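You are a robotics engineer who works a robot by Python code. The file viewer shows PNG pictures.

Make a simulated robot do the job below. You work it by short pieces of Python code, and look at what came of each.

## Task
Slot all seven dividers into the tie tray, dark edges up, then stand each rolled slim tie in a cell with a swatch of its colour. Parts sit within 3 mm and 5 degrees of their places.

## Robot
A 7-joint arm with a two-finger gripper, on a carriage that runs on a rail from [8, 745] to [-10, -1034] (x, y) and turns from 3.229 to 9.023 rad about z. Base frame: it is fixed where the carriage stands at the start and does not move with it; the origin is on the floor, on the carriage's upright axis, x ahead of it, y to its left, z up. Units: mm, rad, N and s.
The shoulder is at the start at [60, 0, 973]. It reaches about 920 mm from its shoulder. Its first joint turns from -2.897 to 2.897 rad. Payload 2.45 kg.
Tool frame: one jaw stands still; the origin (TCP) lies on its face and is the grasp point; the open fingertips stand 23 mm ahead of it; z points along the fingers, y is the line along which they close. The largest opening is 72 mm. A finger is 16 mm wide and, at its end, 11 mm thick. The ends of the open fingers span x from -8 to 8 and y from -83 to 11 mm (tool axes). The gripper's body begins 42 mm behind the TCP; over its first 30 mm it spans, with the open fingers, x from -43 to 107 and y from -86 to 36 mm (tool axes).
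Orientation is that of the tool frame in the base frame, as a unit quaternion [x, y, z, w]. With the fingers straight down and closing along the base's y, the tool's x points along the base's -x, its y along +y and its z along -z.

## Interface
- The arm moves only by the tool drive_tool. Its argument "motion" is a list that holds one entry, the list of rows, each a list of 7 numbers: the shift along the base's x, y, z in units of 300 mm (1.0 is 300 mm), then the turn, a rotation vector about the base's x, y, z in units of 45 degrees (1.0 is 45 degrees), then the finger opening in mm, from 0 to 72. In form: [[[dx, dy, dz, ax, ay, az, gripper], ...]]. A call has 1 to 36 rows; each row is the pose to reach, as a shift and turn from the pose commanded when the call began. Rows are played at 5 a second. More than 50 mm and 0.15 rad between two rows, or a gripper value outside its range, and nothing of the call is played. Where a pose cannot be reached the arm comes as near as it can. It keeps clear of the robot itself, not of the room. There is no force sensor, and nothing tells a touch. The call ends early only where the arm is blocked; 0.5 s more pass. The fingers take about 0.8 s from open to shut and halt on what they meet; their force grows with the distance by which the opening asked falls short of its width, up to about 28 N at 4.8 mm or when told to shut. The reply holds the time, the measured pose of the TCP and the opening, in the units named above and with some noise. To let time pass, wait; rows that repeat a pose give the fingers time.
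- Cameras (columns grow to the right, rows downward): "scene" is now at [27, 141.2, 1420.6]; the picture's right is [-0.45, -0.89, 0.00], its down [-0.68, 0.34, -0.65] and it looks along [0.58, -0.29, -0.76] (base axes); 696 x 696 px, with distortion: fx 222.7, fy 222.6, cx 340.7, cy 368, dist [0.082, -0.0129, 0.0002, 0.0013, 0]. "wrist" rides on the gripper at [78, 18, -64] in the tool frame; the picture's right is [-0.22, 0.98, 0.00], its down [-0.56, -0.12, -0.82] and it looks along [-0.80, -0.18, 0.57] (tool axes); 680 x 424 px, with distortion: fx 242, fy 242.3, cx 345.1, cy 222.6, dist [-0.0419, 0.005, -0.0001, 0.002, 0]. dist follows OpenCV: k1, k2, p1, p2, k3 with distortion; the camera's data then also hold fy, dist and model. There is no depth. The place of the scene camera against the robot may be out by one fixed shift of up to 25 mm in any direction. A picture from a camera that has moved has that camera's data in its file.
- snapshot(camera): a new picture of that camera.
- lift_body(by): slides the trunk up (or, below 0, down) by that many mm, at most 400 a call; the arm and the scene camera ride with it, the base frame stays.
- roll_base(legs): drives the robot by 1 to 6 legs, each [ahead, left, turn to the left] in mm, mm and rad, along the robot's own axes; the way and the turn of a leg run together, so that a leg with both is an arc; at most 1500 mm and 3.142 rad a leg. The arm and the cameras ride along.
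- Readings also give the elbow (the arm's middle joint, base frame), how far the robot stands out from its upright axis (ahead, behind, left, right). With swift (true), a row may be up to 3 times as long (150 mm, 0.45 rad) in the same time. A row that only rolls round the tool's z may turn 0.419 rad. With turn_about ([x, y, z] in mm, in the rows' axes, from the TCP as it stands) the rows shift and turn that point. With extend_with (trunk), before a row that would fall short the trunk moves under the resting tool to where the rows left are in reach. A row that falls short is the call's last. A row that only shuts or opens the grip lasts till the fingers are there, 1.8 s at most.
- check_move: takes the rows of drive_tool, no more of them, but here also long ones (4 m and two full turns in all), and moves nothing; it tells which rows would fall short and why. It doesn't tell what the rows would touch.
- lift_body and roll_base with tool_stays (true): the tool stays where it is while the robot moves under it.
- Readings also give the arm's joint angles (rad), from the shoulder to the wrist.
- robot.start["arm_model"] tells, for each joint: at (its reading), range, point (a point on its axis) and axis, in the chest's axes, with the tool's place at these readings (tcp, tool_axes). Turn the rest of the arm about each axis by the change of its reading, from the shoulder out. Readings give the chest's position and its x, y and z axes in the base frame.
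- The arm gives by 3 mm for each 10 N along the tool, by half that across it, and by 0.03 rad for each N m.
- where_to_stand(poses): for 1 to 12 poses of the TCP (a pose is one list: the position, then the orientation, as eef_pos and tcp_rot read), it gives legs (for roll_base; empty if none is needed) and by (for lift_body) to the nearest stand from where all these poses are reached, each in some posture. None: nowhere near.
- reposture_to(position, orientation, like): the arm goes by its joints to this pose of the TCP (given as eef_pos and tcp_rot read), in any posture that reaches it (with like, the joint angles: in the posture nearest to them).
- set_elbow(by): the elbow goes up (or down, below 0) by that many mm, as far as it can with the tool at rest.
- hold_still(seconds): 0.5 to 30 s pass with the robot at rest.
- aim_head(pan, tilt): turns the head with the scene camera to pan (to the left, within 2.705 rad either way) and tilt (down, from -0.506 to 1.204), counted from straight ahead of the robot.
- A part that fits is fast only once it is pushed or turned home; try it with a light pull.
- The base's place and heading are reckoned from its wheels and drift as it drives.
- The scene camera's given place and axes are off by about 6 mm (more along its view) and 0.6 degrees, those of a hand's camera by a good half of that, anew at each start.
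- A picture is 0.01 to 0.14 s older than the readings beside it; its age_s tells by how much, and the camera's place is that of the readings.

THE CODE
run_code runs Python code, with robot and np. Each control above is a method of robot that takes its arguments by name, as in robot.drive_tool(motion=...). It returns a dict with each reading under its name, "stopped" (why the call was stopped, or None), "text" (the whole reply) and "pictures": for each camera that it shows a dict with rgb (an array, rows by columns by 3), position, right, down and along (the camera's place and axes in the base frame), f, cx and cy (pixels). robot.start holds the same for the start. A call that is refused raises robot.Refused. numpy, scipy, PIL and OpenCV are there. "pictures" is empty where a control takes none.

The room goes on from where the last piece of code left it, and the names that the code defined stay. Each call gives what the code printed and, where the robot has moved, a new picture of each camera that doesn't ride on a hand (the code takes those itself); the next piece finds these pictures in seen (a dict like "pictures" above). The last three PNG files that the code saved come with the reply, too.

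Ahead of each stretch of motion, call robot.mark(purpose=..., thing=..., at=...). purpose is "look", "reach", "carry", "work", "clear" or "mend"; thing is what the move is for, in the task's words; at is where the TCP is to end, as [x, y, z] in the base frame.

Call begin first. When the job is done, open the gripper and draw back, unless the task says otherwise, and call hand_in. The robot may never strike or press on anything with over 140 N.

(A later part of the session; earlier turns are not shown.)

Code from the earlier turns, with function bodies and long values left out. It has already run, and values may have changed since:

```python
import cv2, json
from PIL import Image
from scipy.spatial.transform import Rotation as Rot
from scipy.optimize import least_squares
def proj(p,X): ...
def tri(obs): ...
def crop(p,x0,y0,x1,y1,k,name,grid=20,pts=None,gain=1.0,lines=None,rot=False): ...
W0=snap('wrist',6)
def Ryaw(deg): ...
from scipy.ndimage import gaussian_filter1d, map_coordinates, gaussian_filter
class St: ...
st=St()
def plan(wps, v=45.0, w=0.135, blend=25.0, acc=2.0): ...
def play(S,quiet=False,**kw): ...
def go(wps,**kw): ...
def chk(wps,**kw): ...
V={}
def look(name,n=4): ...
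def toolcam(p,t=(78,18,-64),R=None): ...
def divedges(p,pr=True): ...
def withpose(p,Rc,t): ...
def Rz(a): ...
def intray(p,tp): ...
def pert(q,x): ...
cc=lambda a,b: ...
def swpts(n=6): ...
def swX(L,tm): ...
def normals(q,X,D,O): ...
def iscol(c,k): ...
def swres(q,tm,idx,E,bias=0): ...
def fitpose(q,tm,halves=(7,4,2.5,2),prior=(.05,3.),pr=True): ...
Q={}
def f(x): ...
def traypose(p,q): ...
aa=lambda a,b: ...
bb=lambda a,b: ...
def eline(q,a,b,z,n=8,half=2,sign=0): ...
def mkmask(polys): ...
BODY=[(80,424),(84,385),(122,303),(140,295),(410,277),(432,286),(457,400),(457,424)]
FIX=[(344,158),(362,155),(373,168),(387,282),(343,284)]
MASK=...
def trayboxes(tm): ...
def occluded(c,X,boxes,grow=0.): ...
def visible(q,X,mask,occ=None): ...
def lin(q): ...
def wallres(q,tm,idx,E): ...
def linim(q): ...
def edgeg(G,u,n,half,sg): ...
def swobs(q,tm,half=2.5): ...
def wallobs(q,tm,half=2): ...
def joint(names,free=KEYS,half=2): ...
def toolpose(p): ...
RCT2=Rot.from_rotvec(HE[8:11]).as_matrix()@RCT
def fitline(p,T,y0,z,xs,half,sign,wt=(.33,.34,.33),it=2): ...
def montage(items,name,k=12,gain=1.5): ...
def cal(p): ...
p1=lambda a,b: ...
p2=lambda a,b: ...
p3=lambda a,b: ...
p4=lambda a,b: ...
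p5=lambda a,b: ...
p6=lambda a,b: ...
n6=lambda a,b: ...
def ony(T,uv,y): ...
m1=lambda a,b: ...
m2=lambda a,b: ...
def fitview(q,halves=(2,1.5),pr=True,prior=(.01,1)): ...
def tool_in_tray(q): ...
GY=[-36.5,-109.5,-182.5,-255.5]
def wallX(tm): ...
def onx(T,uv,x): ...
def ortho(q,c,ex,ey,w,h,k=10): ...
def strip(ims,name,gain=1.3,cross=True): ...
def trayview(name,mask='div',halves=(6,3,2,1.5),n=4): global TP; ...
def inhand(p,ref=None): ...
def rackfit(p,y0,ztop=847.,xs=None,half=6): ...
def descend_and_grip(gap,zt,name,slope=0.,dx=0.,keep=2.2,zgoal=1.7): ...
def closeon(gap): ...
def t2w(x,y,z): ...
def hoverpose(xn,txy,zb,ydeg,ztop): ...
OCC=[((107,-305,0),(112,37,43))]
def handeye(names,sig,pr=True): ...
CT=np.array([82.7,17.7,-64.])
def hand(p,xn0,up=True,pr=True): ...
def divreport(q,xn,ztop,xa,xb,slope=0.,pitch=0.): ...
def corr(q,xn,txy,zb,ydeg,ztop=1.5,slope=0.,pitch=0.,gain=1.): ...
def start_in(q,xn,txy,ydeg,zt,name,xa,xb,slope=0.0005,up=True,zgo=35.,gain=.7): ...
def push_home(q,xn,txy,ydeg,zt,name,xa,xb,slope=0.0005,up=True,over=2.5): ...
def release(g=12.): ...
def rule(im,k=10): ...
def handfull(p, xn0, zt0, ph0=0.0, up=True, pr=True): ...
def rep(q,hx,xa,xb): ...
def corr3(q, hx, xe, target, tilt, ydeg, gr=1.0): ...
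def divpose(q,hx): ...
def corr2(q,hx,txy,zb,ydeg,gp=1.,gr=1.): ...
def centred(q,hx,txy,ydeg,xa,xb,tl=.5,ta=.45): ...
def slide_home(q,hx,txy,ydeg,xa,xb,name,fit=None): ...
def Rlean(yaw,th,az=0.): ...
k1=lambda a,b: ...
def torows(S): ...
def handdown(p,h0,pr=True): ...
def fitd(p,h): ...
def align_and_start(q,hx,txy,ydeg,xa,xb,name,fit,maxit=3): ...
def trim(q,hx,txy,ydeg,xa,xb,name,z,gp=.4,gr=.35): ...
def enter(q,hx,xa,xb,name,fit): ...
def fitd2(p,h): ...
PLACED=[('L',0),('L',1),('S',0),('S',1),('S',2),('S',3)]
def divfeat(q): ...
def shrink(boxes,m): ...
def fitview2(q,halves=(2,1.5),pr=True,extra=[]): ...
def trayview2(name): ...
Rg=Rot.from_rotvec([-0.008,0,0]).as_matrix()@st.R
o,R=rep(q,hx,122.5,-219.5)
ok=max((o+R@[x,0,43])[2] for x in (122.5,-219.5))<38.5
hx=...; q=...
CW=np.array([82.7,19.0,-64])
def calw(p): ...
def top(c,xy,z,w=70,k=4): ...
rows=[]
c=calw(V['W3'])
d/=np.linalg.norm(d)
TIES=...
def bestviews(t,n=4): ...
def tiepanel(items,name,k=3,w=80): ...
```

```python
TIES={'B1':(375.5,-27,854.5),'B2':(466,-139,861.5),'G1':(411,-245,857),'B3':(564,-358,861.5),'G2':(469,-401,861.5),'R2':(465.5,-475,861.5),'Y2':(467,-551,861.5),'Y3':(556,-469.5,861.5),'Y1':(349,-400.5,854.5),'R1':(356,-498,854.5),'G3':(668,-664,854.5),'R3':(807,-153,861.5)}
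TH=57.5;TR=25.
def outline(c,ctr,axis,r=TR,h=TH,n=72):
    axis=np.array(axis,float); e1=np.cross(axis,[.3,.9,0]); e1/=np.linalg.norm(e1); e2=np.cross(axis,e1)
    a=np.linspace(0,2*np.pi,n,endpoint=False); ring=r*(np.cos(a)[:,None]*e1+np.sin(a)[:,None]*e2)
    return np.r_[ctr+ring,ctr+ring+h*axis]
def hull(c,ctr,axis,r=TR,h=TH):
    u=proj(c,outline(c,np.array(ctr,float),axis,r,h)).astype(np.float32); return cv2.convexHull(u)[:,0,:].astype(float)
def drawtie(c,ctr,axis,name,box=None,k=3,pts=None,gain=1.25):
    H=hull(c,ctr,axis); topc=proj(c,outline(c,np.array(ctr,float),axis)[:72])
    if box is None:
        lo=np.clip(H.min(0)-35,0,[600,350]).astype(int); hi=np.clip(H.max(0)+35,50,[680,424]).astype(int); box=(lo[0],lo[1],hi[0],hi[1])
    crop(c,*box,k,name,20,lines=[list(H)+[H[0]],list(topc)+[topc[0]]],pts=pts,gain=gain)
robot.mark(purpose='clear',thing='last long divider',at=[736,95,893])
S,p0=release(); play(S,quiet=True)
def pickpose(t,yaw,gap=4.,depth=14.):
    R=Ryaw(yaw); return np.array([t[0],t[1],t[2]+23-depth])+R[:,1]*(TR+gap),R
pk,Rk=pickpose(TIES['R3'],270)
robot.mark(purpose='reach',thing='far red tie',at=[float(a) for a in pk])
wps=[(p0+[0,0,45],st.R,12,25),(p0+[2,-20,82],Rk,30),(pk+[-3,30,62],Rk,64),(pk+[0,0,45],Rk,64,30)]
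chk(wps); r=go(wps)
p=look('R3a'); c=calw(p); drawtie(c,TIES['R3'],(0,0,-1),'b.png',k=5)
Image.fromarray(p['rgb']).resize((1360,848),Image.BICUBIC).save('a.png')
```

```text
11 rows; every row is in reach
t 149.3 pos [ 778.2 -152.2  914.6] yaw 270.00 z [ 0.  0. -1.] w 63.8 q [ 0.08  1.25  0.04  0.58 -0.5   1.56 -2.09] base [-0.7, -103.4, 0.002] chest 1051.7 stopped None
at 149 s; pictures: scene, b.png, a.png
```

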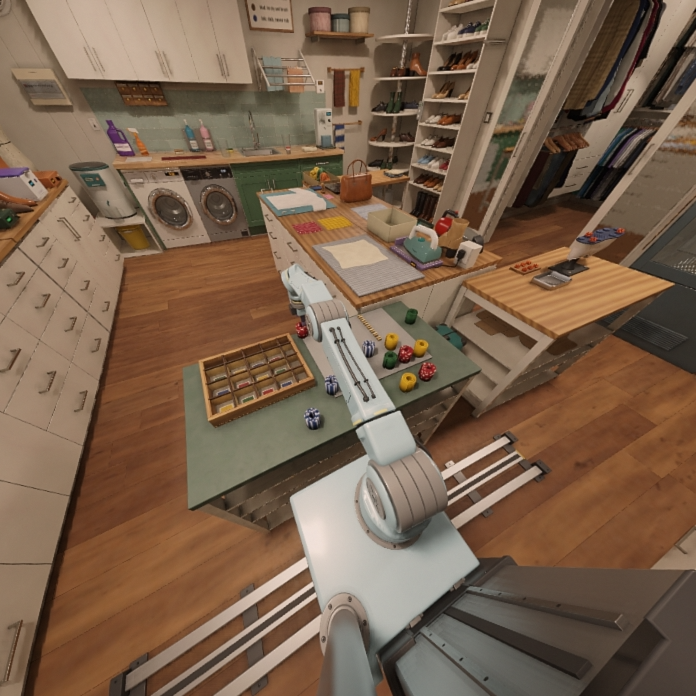

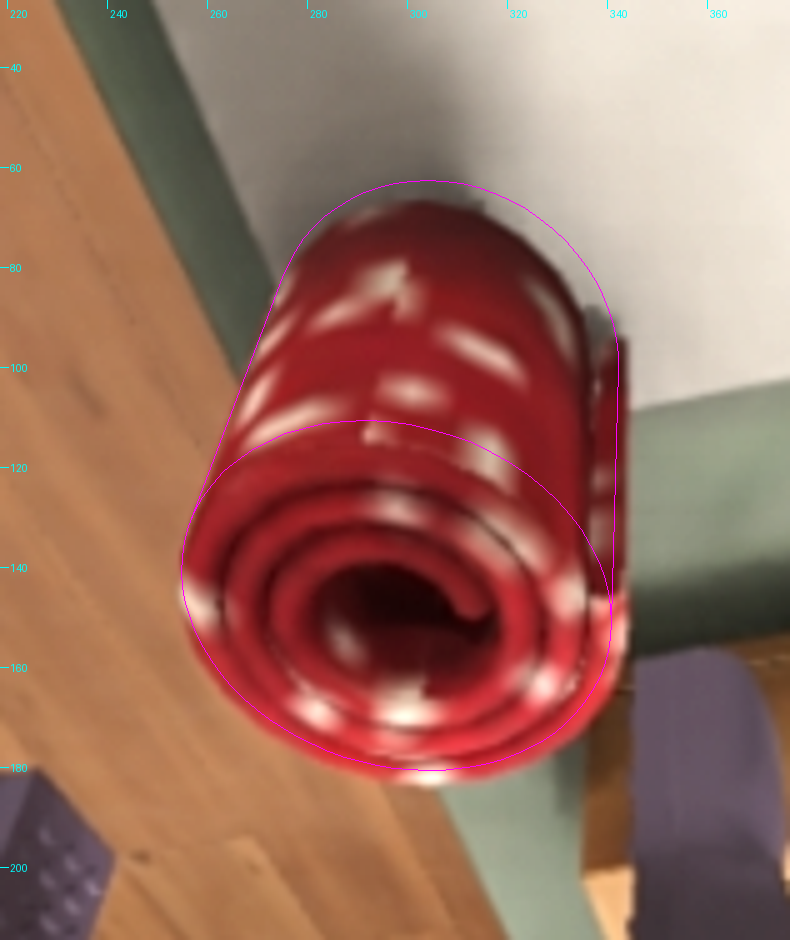

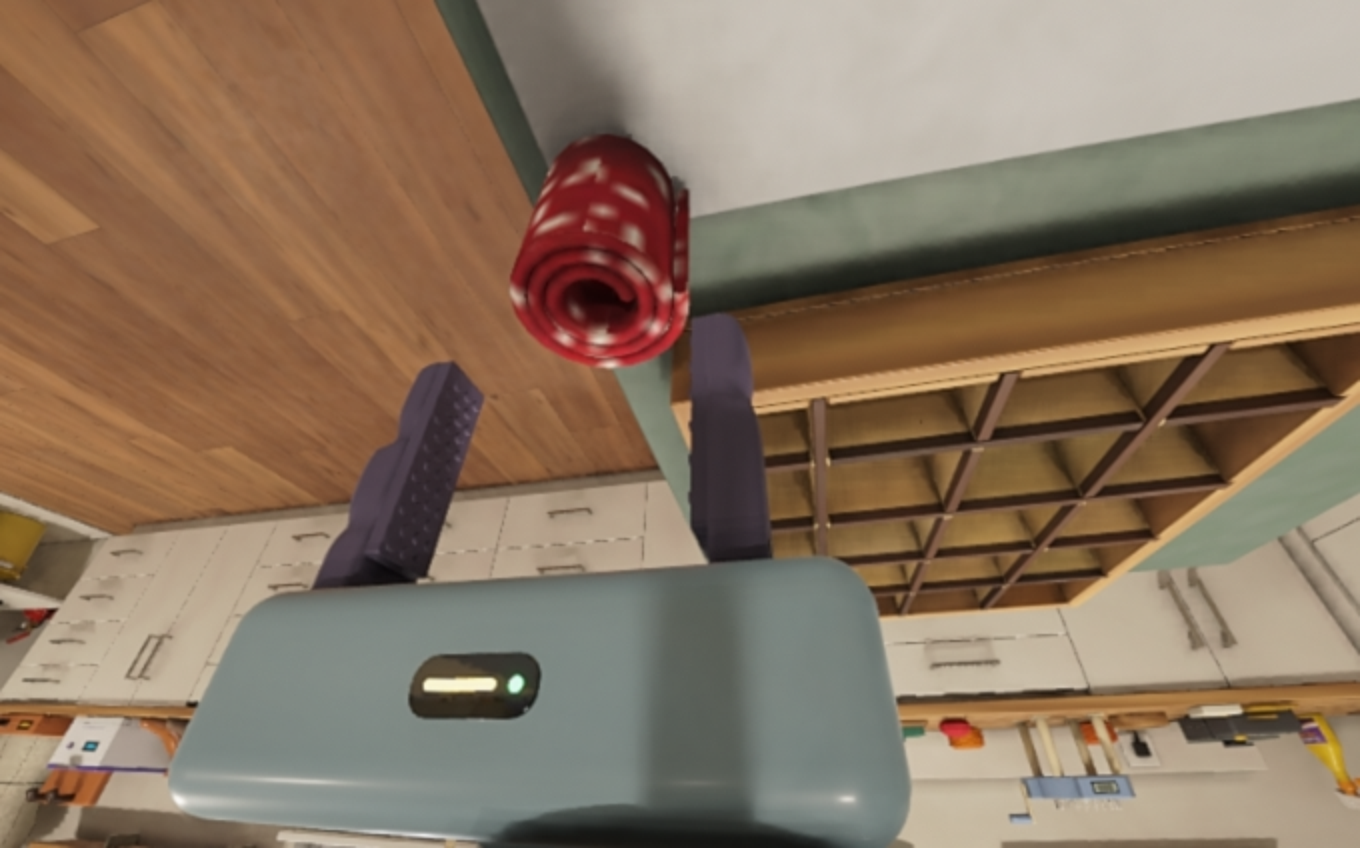

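```python
def fingermask(w):
    T=toolcam(W0,CT,RCT2); m=np.zeros((424,680),np.uint8)
    cv2.fillPoly(m,[np.array(BODY,np.int32)],1); cv2.fillPoly(m,[np.array(FIX,np.int32)],1)
    P=[(x,y,z) for x in(-9,9) for y,z in[(-w+2,23),(-w-11,23),(-w-19,-42),(-w+2,-42),(-w-15,0)]]
    cv2.fillConvexPoly(m,cv2.convexHull(proj(T,P).astype(np.int32)),1); return cv2.dilate(m,np.ones((7,7),np.uint8))
def tiefit(c,ctr,axis,w,free=((1,0,0),(0,1,0)),halves=(9,5,4),r=TR,skip=None,pr=True):
    lab=cv2.cvtColor(c['rgb'],cv2.COLOR_RGB2LAB).astype(float); m=fingermask(w); free=np.array(free,float); x=np.zeros(len(free)); ctr=np.array(ctr,float); axis=np.array(axis,float)
    for half in halves:
        X=outline(c,ctr+x@free,axis,r); u=proj(c,X); hi=cv2.convexHull(u.astype(np.float32),returnPoints=False)[:,0]; cen=u.mean(0); P=[];N=[]
        for a,b in zip(hi,np.roll(hi,-1)):
            L=np.linalg.norm(u[b]-u[a]); d=(u[b]-u[a])/max(L,1e-6); n=np.array([d[1],-d[0]]); n*=np.sign(n@(u[a]-cen)); k=max(1,int(L/3.5))
            for t in (np.arange(k)+.5)/k: P.append(X[a]*(1-t)+X[b]*t); N.append(n)
        P=np.array(P);N=np.array(N);U=proj(c,P); s=np.arange(-half-2,half+2.01,.25); E=[];ok=[]
        for uu,n in zip(U,N):
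            pts=uu+s[:,None]*n; good=pts[:,0].min()>1 and pts[:,0].max()<678 and pts[:,1].min()>1 and pts[:,1].max()<422
            if good: good=m[pts[8:-8,1].astype(int),pts[8:-8,0].astype(int)].max()==0
            if not good: E.append(uu);ok.append(False);continue
            pr_=np.stack([map_coordinates(lab[...,k],[pts[:,1],pts[:,0]],order=1) for k in range(3)],1)*[.5,1.3,1.3]
            g=np.linalg.norm(gaussian_filter1d(pr_,3.5,axis=0,order=1,mode='nearest'),axis=1)*4
            i=8+np.argmax((g*np.exp(-.5*(s/(half*1.3))**2))[8:-8]); E.append(pts[i]); ok.append(g[i]>3)
        E=np.array(E);ok=np.array(ok); P0=P-x@free
        if skip is not None: ok&=~skip(P)
        res=least_squares(lambda x:np.r_[((proj(c,P0[ok]+x@free)-E[ok])*N[ok]).sum(1),x*.05],x,loss='soft_l1',f_scale=1.5); x=res.x
    if pr: print('tie',(ctr+x@free).round(1),'moved',x.round(1),'n',ok.sum(),'mad %.2f'%np.median(abs(res.fun)))
    return ctr+x@free,E[ok]
t,E=tiefit(c,TIES['R3'],(0,0,-1),64); TIES['R3']=tuple(t)
def grab(nm,yaw,gap=4.,depth=14.,R=None,pk=None):
    t=TIES[nm]
    if pk is None: pk,R=pickpose(t,yaw,gap,depth)
    pk=pk+R[:,1]*0.0
    S=plan([(pk+[0,0,22],R,None,20),(pk,R,None,16)],acc=1.5); pc=pk-R[:,1]*(gap-1.2)
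    S+=[(pk*.5+pc*.5,R,56.),(pc,R,40.),(pc,R,40.)]
    r=play(S); p=look(nm+'b'); return r,p
r,p=grab('R3',270)
T=toolcam(p,CT,RCT2); w=r['gripper_width']
h,E=tiefit(T,(0,-25,9),(0,0,1),w); drawtie(T,h,(0,0,1),'b.png',k=4,pts=E)
```

```text
tie [ 807.6 -150.4  861.5] moved [0.6 2.6] n 96 mad 1.11
t 151.0 pos [ 782.4 -150.3  870.9] yaw 269.84 z [-0.003  0.    -1.   ] w 53.0 q [ 0.08  1.33  0.05  0.54 -0.49  1.52 -2.06] base [-0.7, -103.4, 0.002] chest 1051.6 stopped None
tie [ -2.5 -26.5   9. ] moved [-2.5 -1.5] n 75 mad 0.80
at 151 s; pictures: scene, b.png
```

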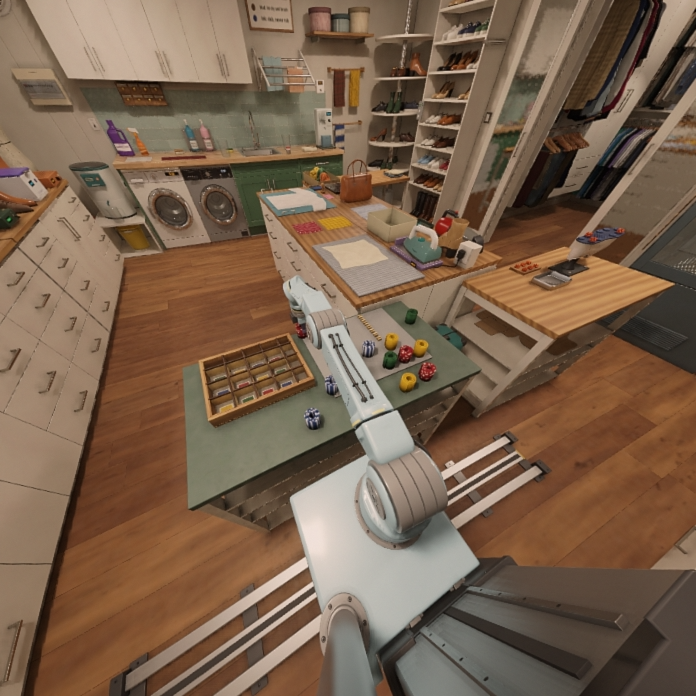

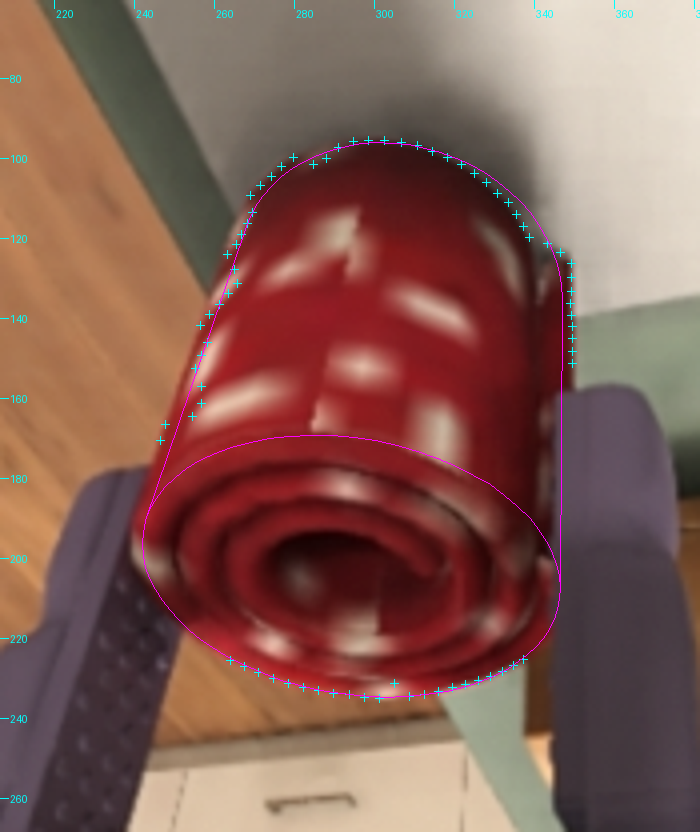

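```python
def orthoT(T,ctr,w=70,k=6): return ortho(T,ctr,(0,1,0),(1,0,0),w,w,k)
def spiralfit(c,ctr,ex,ey,rng=4.5,pitch=None,pr=True,hand=None):
    k=6;w=70; im=ortho(c,ctr,ex,ey,w,w,k).astype(float); G=np.log(im.mean(2)+8)
    ridge=gaussian_filter(G,7)-gaussian_filter(G,2.)
    best=None; A=np.linspace(0,2*np.pi,120,endpoint=False); rr=np.arange(12.5,22,.25)
    for dx in np.arange(-rng,rng+.01,.25):
        for dy in np.arange(-rng,rng+.01,.25):
            X=dx+rr[:,None]*np.cos(A);Y=dy+rr[:,None]*np.sin(A); v=map_coordinates(ridge,[(w/2-Y)*k,(w/2+X)*k],order=1)
            for pt in ([pitch] if pitch else (4.2,4.5,4.8,5.1,5.4)):
                z=(v*np.exp(2j*np.pi*rr[:,None]/pt)).sum(0)
                for hd in ((1,-1) if hand is None else (hand,)):
                    s=(z*np.exp(1j*hd*A)).mean()
                    if best is None or abs(s)>best[0]: best=(abs(s),dx,dy,pt,hd,np.angle(s))
    if pr: print('spiral score %.2f d (%.2f,%.2f) pitch %.1f hand %d phase %.2f'%best)
    return np.array(ctr)+best[1]*np.array(ex)+best[2]*np.array(ey),best,im
ims=[]
for k in ['R3a','R3b']:
    for z in (860.5,862.5):
        o,b,im=spiralfit(calw(V[k]),(807.5,-150,z),(0,-1,0),(1,0,0),rng=6); print(k,z,o.round(2))
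        im=np.clip(im*1.4,0,255).astype(np.uint8); cc_=(int((35+b[1])*6),int((35-b[2])*6)); cv2.circle(im,cc_,int(26.5*6),(0,255,255),1); cv2.circle(im,cc_,2,(0,255,255),1); ims.append(im)
Image.fromarray(np.concatenate([np.concatenate(ims[:2],1),np.concatenate(ims[2:],1)])).save('a.png')
for k in ['W3','W4','X3']:
    for z in (860.5,862.5):
        o,b,im=spiralfit(calw(V[k]),(564,-358,z),(0,-1,0),(1,0,0),rng=6); print(k,z,o.round(2))
```

```text
spiral score 1.87 d (1.00,1.50) pitch 5.4 hand -1 phase -2.32
R3a 860.5 [ 809.  -151.   860.5]
spiral score 1.89 d (2.25,0.75) pitch 5.1 hand -1 phase -1.44
R3a 862.5 [ 808.25 -152.25  862.5 ]
spiral score 1.73 d (0.25,0.25) pitch 5.4 hand -1 phase -2.24
R3b 860.5 [ 807.75 -150.25  860.5 ]
spiral score 1.77 d (2.50,-1.00) pitch 5.1 hand -1 phase -1.64
R3b 862.5 [ 806.5 -152.5  862.5]
spiral score 2.14 d (-1.50,-1.75) pitch 5.4 hand -1 phase -0.95
W3 860.5 [ 562.25 -356.5   860.5 ]
spiral score 2.16 d (0.50,-1.00) pitch 5.1 hand -1 phase -0.21
W3 862.5 [ 563.  -358.5  862.5]
spiral score 1.86 d (-2.50,-1.75) pitch 5.4 hand -1 phase -0.66
W4 860.5 [ 562.25 -355.5   860.5 ]
spiral score 1.93 d (1.00,-0.50) pitch 5.1 hand -1 phase -0.22
W4 862.5 [ 563.5 -359.   862.5]
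spiral score 2.18 d (-2.25,-2.50) pitch 5.4 hand -1 phase -1.07
X3 860.5 [ 561.5  -355.75  860.5 ]
spiral score 2.21 d (-0.50,-1.25) pitch 5.1 hand -1 phase -0.30
X3 862.5 [ 562.75 -357.5   862.5 ]
at 151 s; pictures: a.png
```

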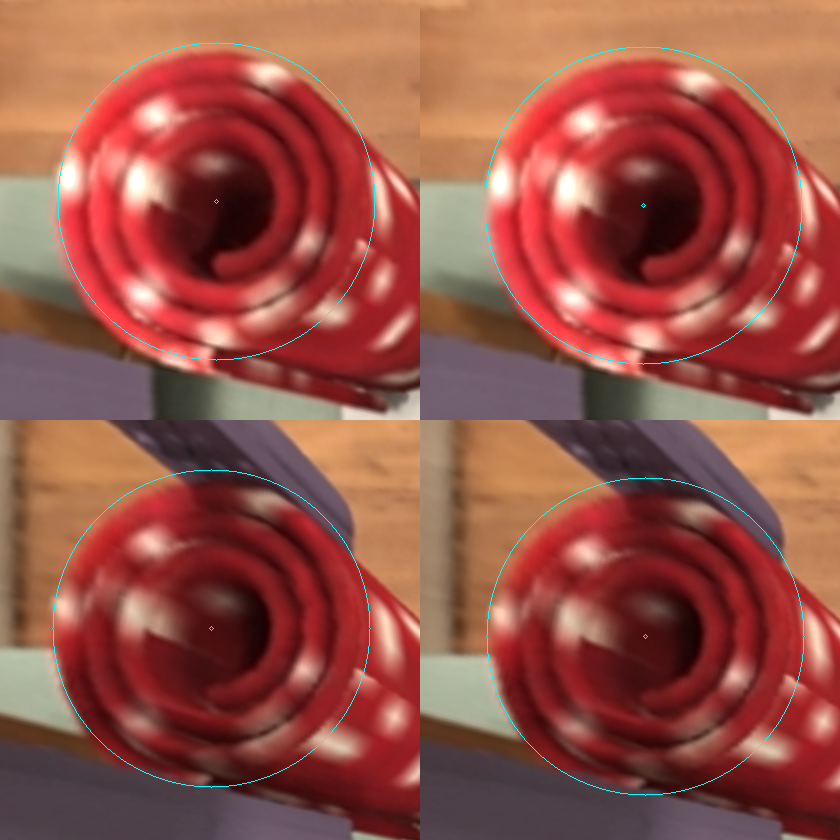

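```python
TR=26.5
def spiral(c,ctr,ex,ey,rng=6.,pr=True):
    k=6;w=70; im=ortho(c,ctr,ex,ey,w,w,k).astype(float); G=np.log(im.mean(2)+8); ridge=gaussian_filter(G,7)-gaussian_filter(G,2.)
    A=np.linspace(0,2*np.pi,90,endpoint=False); rr=np.arange(12.5,22,.35); ph=np.exp(2j*np.pi*rr[:,None]/5.22)
    def sc(dx,dy):
        v=map_coordinates(ridge,[(w/2-dy-rr[:,None]*np.sin(A))*k,(w/2+dx+rr[:,None]*np.cos(A))*k],order=1); z=(v*ph).sum(0)
        return max((abs((z*np.exp(1j*hd*A)).mean()),dx,dy,hd) for hd in(1,-1))
    b=max(sc(dx,dy) for dx in np.arange(-rng,rng+.01,.75) for dy in np.arange(-rng,rng+.01,.75))
    b=max(sc(b[1]+dx,b[2]+dy) for dx in np.arange(-.75,.76,.15) for dy in np.arange(-.75,.76,.15))
    o=np.array(ctr,float)+b[1]*np.array(ex)+b[2]*np.array(ey)
    if pr: print('spiral',o.round(2),'score %.2f hand %d'%(b[0],b[3]))
    im=np.clip(im*1.3,0,255).astype(np.uint8); cc_=(int((35+b[1])*6),int((35-b[2])*6)); cv2.circle(im,cc_,int(26.5*6),(0,255,255),1); cv2.circle(im,cc_,2,(0,255,255),1)
    return o,b[0],im
def tiehand(p,zt,w=53.):
    T=toolcam(p,CT,RCT2); o,s,im=spiral(T,(0,-w/2,zt),(0,1,0),(1,0,0))
    k=(CT[1]+w/2)/(CT[1]-o[1]); k=1+.3*(k-1); h=CT+(o-CT)*k; h[1]=-w/2; print('in hand',h.round(2)); return h,im
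T=toolcam(W0,CT,RCT2); m=fingermask(53.); cv2.fillConvexPoly(m,hull(T,(0,-26.5,8),(0,0,1),r=32,h=62).astype(np.int32),1); MASK['tie']=m
TP=[556.3,226.4,805.2,0.0112]
ZT=57.0
def cellpose(ij,h,yaw,up):
    Rg=Ryaw(yaw); pg=np.array([73.*ij[0],-73.*ij[1],ZT+up])-Rg@h; return t2w(*pg),Rz(TP[3])@Rg
TIEBOX=[]
def tieview(name):
    p=look(name); q=intray(cal(p),TP); q['mask']='tie'
    OCC_=OCC[:]; OCC.extend(TIEBOX)
    try:
        q=fitview(q,(5,3),pr=False,prior=(.15,150)); q=fitview2(q,(2.5,1.5),extra=TIEBOX)
    finally: OCC[:]=OCC_
    Q[name]=q; a,b=traypose(cal(p),q); print('tray at',a.round(1),(b*1e3).round(1)); return q
def carry(nm,ij,h,yaw=225,via=None,up=10.):
    p0=st.p.copy(); ph,Rh=cellpose(ij,h,yaw,up); robot.mark(purpose='carry',thing=NAMES[nm],at=[float(a) for a in ph-[0,0,up]])
    zc=max(948.,p0[2]+78); d=ph-p0; d[2]=0; d/=np.linalg.norm(d)
    wps=[(p0+[0,0,25],st.R,40,25),(np.r_[p0[:2]+d[:2]*8,zc],st.R,40,42)]+(via or [])+[(np.r_[ph[:2]-d[:2]*6,zc+2],Rh,40),(ph+[0,0,45],Rh,40,36),(ph,Rh,40,22)]
    chk(wps); r=go(wps)
    q=tieview(nm+'c'); h2,im=tiehand(V[nm+'c'],h[2],r['gripper_width']); pt,Rt=tool_in_tray(q); o=pt+Rt@h2
    print('tie top in tray, from cell centre',(o-[73*ij[0],-73*ij[1],ZT]).round(2),'axis',Rt[:,2].round(3))
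    return q,h2,im
NAMES={k:{'R':'red','G':'green','B':'blue','Y':'yellow'}[k[0]]+' rolled tie' for k in TIES}
h,im=tiehand(V['R3b'],toolpose(V['R3b'])[0][2]-861.7)
q,h,im=carry('R3',(2,3),h)
crop(q,0,0,680,320,2,'a.png',0,pts=np.r_[q['wobs'][1],q['obs'][1],q['dobs']]); Image.fromarray(im).save('b.png')
```

```text
spiral [ -0.75 -27.4    8.59] score 1.28 hand -1
in hand [ -0.25 -26.5    8.16]
13 rows; every row is in reach
t 154.0 pos [687.6  28.4 878.7] yaw 225.64 z [ 0.002  0.005 -1.   ] w 53.0 q [-0.26  1.02 -0.1   1.24 -0.16  1.04 -0.94] base [-0.7, -103.4, 0.002] chest 1051.8 stopped None
n 30 109 285 mad 0.078 dx [-0.06 -0.03 -0.05] dr [-0.2 -0.8  0.8] div offs [-0.64 -0.   -0.04  0.02  0.19  0.12  0.16]
tray at [556.3 226.7 805.4] [ 0.2 -1.5 11.5]
spiral [ -0.45 -27.1    8.16] score 1.54 hand -1
in hand [ -0.12 -26.5    7.87]
tie top in tray, from cell centre [ 0.89 -1.58  7.9 ] axis [-0.     0.003 -1.   ]
at 154 s; pictures: scene, a.png, b.png
```

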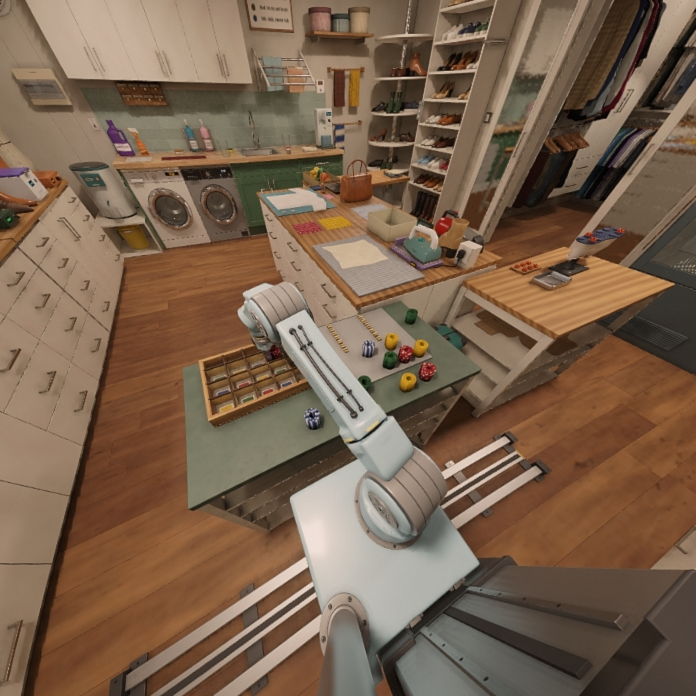

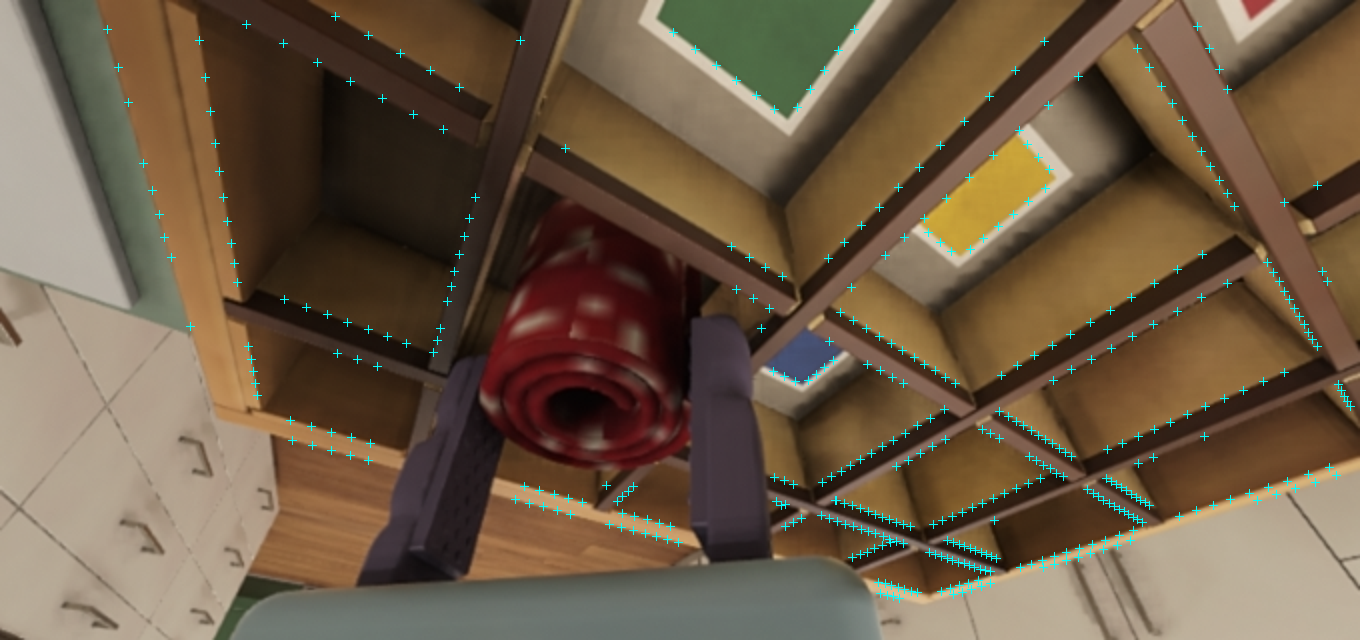

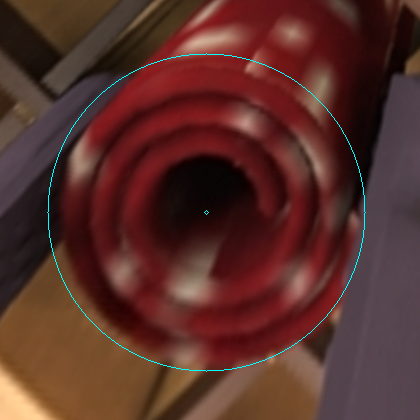

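```python
def setdown(nm,ij,q,h,gain=.7,press=1.0):
    pt,Rt=tool_in_tray(q); o=pt+Rt@h; e=o-[73*ij[0],-73*ij[1],ZT]
    d=np.r_[-gain*e[:2],-(e[2]+press)]; d=Rz(TP[3])@d
    p1=st.p+d
    r=go([(st.p+[d[0],d[1],d[2]*.5],st.R,40,6),(p1,st.R,40,4)],acc=1.5)
    q2=tieview(nm+'d'); h2,im=tiehand(V[nm+'d'],h[2],r['gripper_width']); pt,Rt=tool_in_tray(q2); o=pt+Rt@h2
    print('tie top in tray, from cell centre',(o-[73*ij[0],-73*ij[1],ZT]).round(2),'axis',Rt[:,2].round(3))
    return q2,h2,im
q2,h2,im=setdown('R3',(2,3),q,h)
Image.fromarray(V['R3d']['rgb']).resize((1360,848),Image.LANCZOS).save('/tmp/a.png')
```

```text
t 154.9 pos [684.6  28.2 873.9] yaw 225.65 z [ 0.008  0.001 -1.   ] w 53.0 q [-0.26  1.02 -0.1   1.25 -0.16  1.02 -0.94] base [-0.7, -103.4, 0.002] chest 1051.8 stopped None
n 29 108 265 mad 0.086 dx [-0.07 -0.11 -0.  ] dr [ 0.1 -0.7  1.5] div offs [-0.6  -0.01 -0.15 -0.03  0.18  0.1   0.14]
tray at [557.  227.8 806.5] [ 1.8 -0.8 10.4]
spiral [ -0.15 -26.95   7.87] score 1.55 hand -1
in hand [  0.1  -26.5    7.65]
tie top in tray, from cell centre [-0.94 -0.03  2.71] axis [ 0.002  0.002 -1.   ]
at 155 s; pictures: scene, a.png
```

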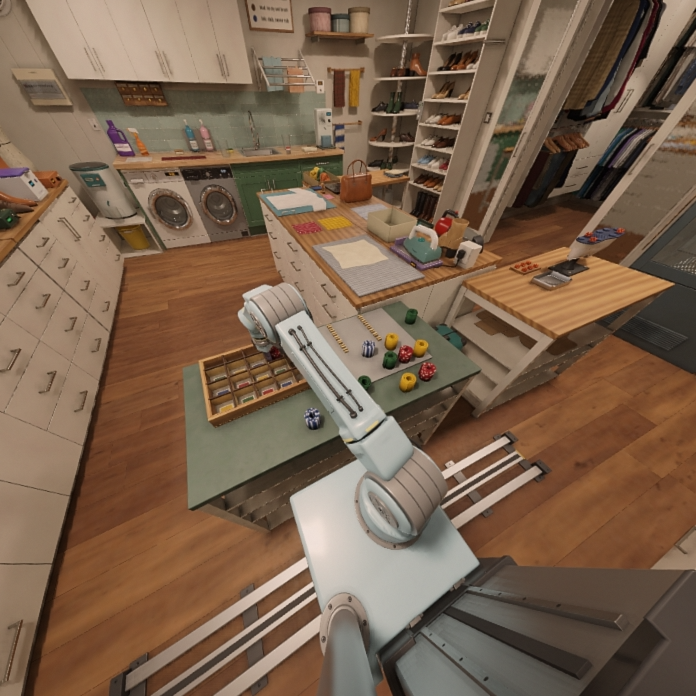

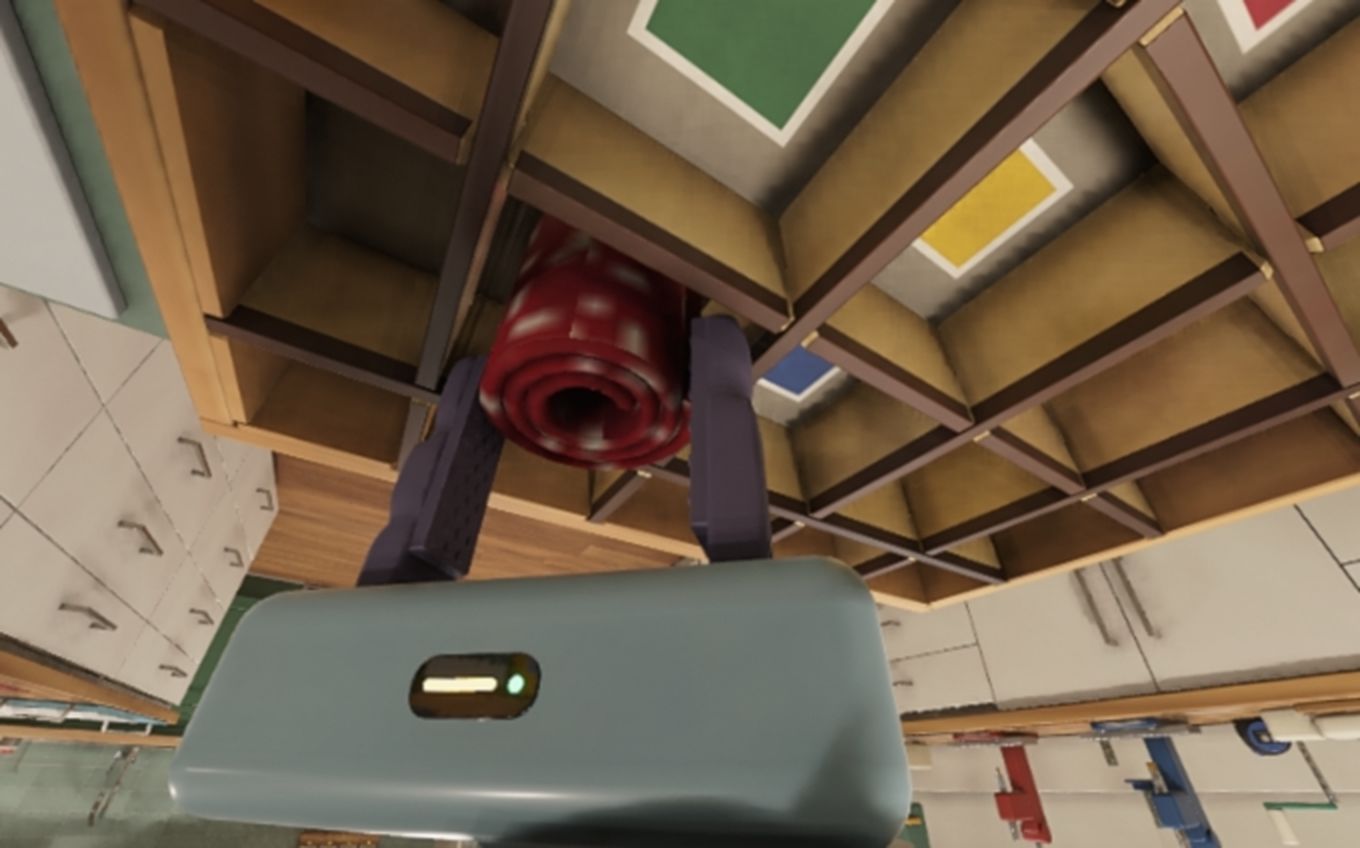

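```python
pt,Rt=tool_in_tray(q2); print(pt-[146,-219,0], st.p, st.last['eef_pos'])
for nm_,P in [('fix',[(x,y,23) for x in(-8,8) for y in (0,11)]),('mov',[(x,y,23) for x in(-8,8) for y in (-53,-64)])]:
    for p_ in P: print(nm_,p_,(pt+Rt@np.array(p_,float)-[146,-219,0]).round(1))
print(V['R3b']['last']['eef_pos'],V['R3c']['last']['eef_pos'])
print(OCC[:3]); 
ims=[np.array(Image.fromarray(V[k]['rgb'][60:300,200:440]).resize((720,720),Image.LANCZOS)) for k in('R3c','R3d')]
Image.fromarray(np.clip(np.hstack(ims)*1.5,0,255).astype(np.uint8)).save('/tmp/a.png')
# floor height from swatch in cell (1,3) and (1,2): ortho views at z=0
ims=[ortho(Q[k],(73,-219,0),(0,-1,0),(1,0,0),80,80,6) for k in('R3c','R3d')]
Image.fromarray(np.hstack(ims)).save('/tmp/b.png')
```

```text
[-19.57382077  18.82314064  67.35537252] [684.98760788  28.49419758 871.46169371] [684.6, 28.2, 873.9]
fix (-8, 0, 23) [-13.8  24.5  44.4]
fix (-8, 11, 23) [-21.6  32.3  44.4]
fix (8, 0, 23) [-25.2  13.2  44.3]
fix (8, 11, 23) [-32.9  21.   44.3]
mov (-8, -53, 23) [ 23.5 -13.1  44.4]
mov (-8, -64, 23) [ 31.3 -20.9  44.4]
mov (8, -53, 23) [ 12.2 -24.4  44.3]
mov (8, -64, 23) [ 19.9 -32.2  44.3]
[782.4, -150.3, 870.9] [687.6, 28.4, 878.7]
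[((34, -305, 0), (39, 37, 43)), ((107, -305, 0), (112, 37, 43)), ((-37, -39.0, 0), (232, -34.0, 43))]
at 155 s; pictures: a.png, b.png
```

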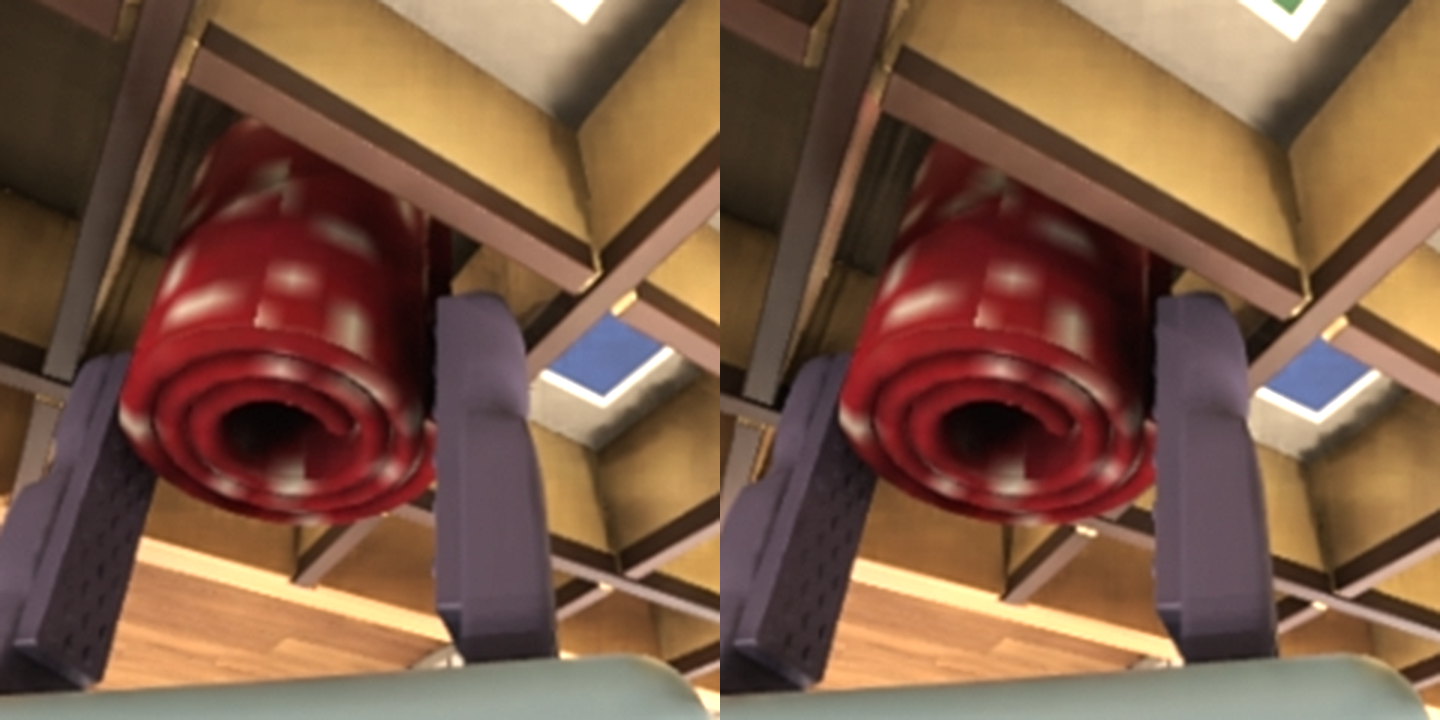

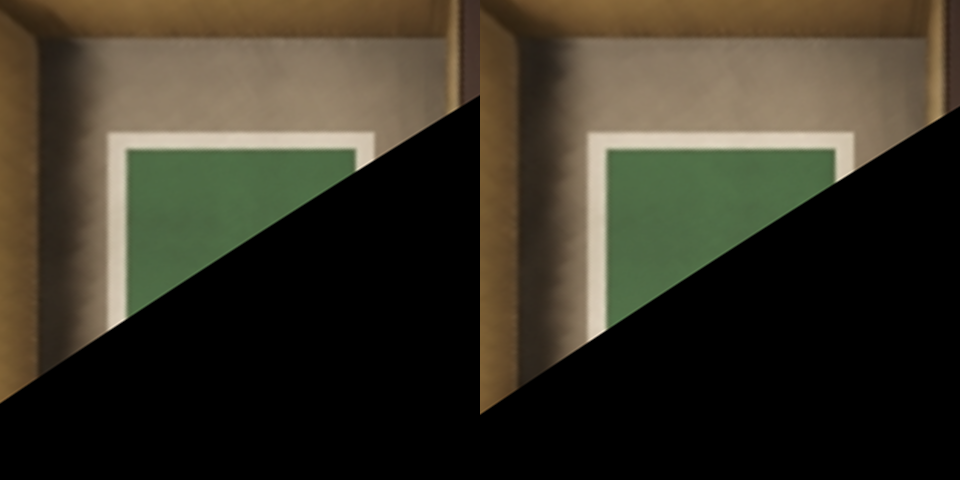

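```python
def release(nm,ij,rise=48.):
    p0=st.p.copy(); R=st.R; zr=max(0,st.last['eef_pos'][2]-p0[2]); y=R[:,1]
    pe=p0+y*2+[0,0,rise]; robot.mark(purpose='clear',thing=NAMES[nm],at=[float(a) for a in pe])
    S=[(p0+[0,0,zr*.6],R,55.),(p0+y*1.2+[0,0,zr+.5],R,59.),(p0+y*2+[0,0,zr+2],R,60.)]
    sv=(st.p,st.R,st.g); st.p,st.R,st.g=S[-1]
    S+=plan([(p0+y*2+[0,0,20],R,62,14),(pe,R,66,30)],acc=1.5); st.p,st.R,st.g=sv
    r=play(S); c=np.array([73.*ij[0],-73.*ij[1]]); TIEBOX.append(((c[0]-28,c[1]-28,0),(c[0]+28,c[1]+28,62)))
    q=tieview(nm+'e'); o,s,im=spiral(q,(c[0],c[1],ZT),(0,-1,0),(1,0,0)); print('standing, from cell centre',(o[:2]-c).round(2)); return q,im
def reach(nm,yaw=225,depth=12.5,via=None,g=66):
    pk,R=pickpose(TIES[nm],yaw,4.5,depth); robot.mark(purpose='reach',thing=NAMES[nm],at=[float(a) for a in pk])
    p0=st.p; d=pk-p0; d[2]=0; d/=np.linalg.norm(d); z=max(p0[2]+6,930)
    wps=[(np.r_[p0[:2]+d[:2]*40,z],R,g)]+(via or [])+[(np.r_[pk[:2]-d[:2]*15,max(pk[2]+58,925)],R,g),(pk+[0,0,42],R,g,30)]
    chk(wps); r=go(wps); p=look(nm+'a')
    o,s,im=spiral(calw(p),TIES[nm],(0,-1,0),(1,0,0)); print('was',np.round(TIES[nm],1)); return o,s,im
ZT=59.7
q3,im1=release('R3',(2,3))
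Image.fromarray(V['R3e']['rgb']).resize((1360,848),Image.LANCZOS).save('/tmp/a.png')
Image.fromarray(im1).save('/tmp/b.png')
```

```text
t 156.8 pos [687.1  30.6 918.8] yaw 225.65 z [ 0.009 -0.001 -1.   ] w 65.1 q [-0.26  0.96 -0.11  1.23 -0.2   1.12 -0.96] base [-0.7, -103.4, 0.002] chest 1051.8 stopped None
n 54 107 318 mad 0.073 dx [ 0.11 -0.07  0.05] dr [-0.  0.  1.] div offs [-0.6   0.07  0.18  0.12  0.17 -0.07  0.64]
tray at [556.1 226.  805.8] [ 0.9  1.  13.3]
spiral [ 145.85 -219.3    59.7 ] score 1.78 hand -1
standing, from cell centre [-0.15 -0.3 ]
at 157 s; pictures: scene, a.png, b.png
```

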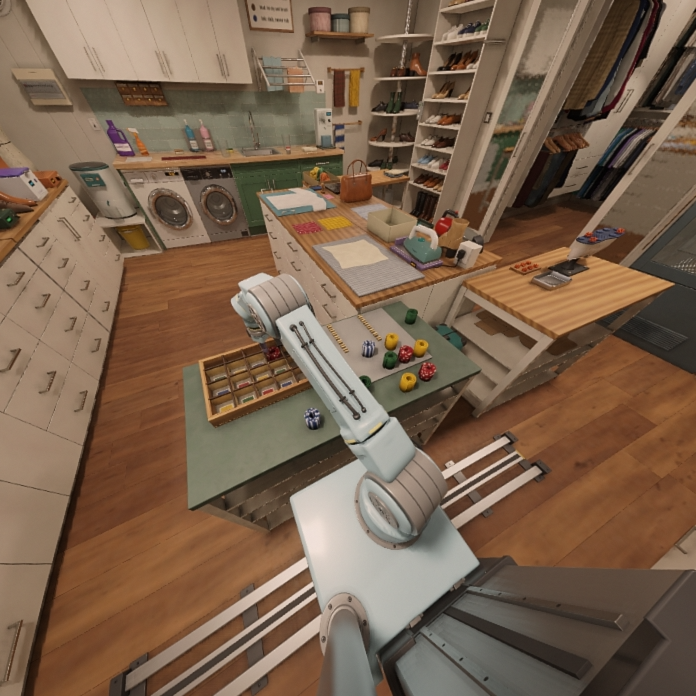

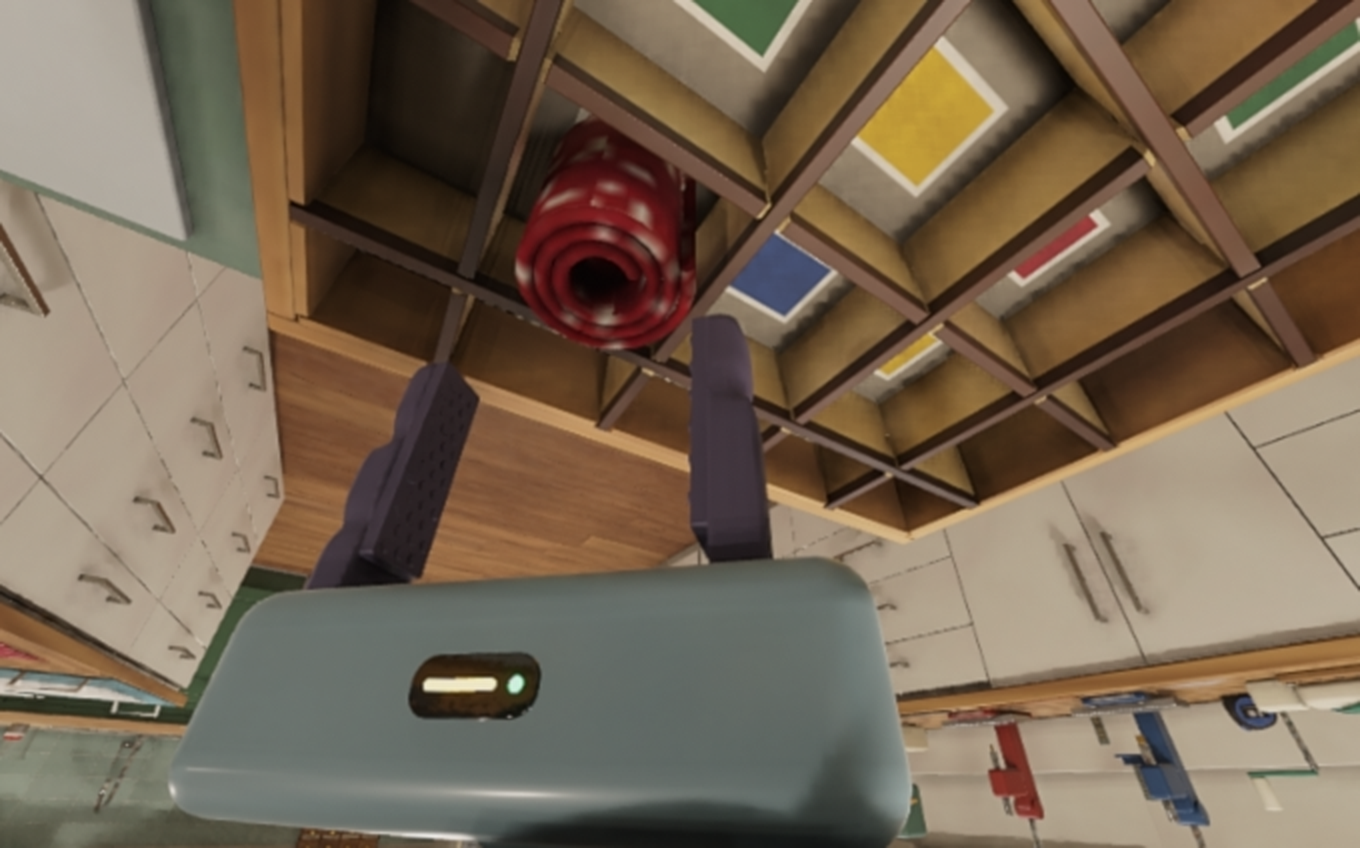

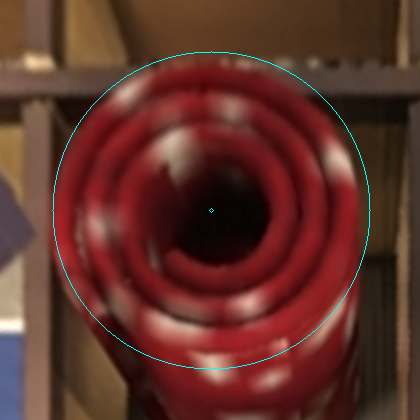

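```python
o,s,im=reach('B3')
Image.fromarray(V['B3a']['rgb']).resize((1360,848),Image.LANCZOS).save('/tmp/a.png')
Image.fromarray(im).save('/tmp/b.png')
```

```text
12 rows; every row is in reach
t 159.6 pos [ 543.1 -336.2  914.5] yaw 225.13 z [ 0.005  0.004 -1.   ] w 65.1 q [ 0.41  0.75 -0.06  1.72 -0.13  0.78 -1.5 ] base [-0.7, -103.4, 0.002] chest 1053.7 stopped None
spiral [ 564.6 -358.6  861.5] score 1.61 hand -1
was [ 564.  -358.   861.5]
at 160 s; pictures: scene, a.png, b.png
```

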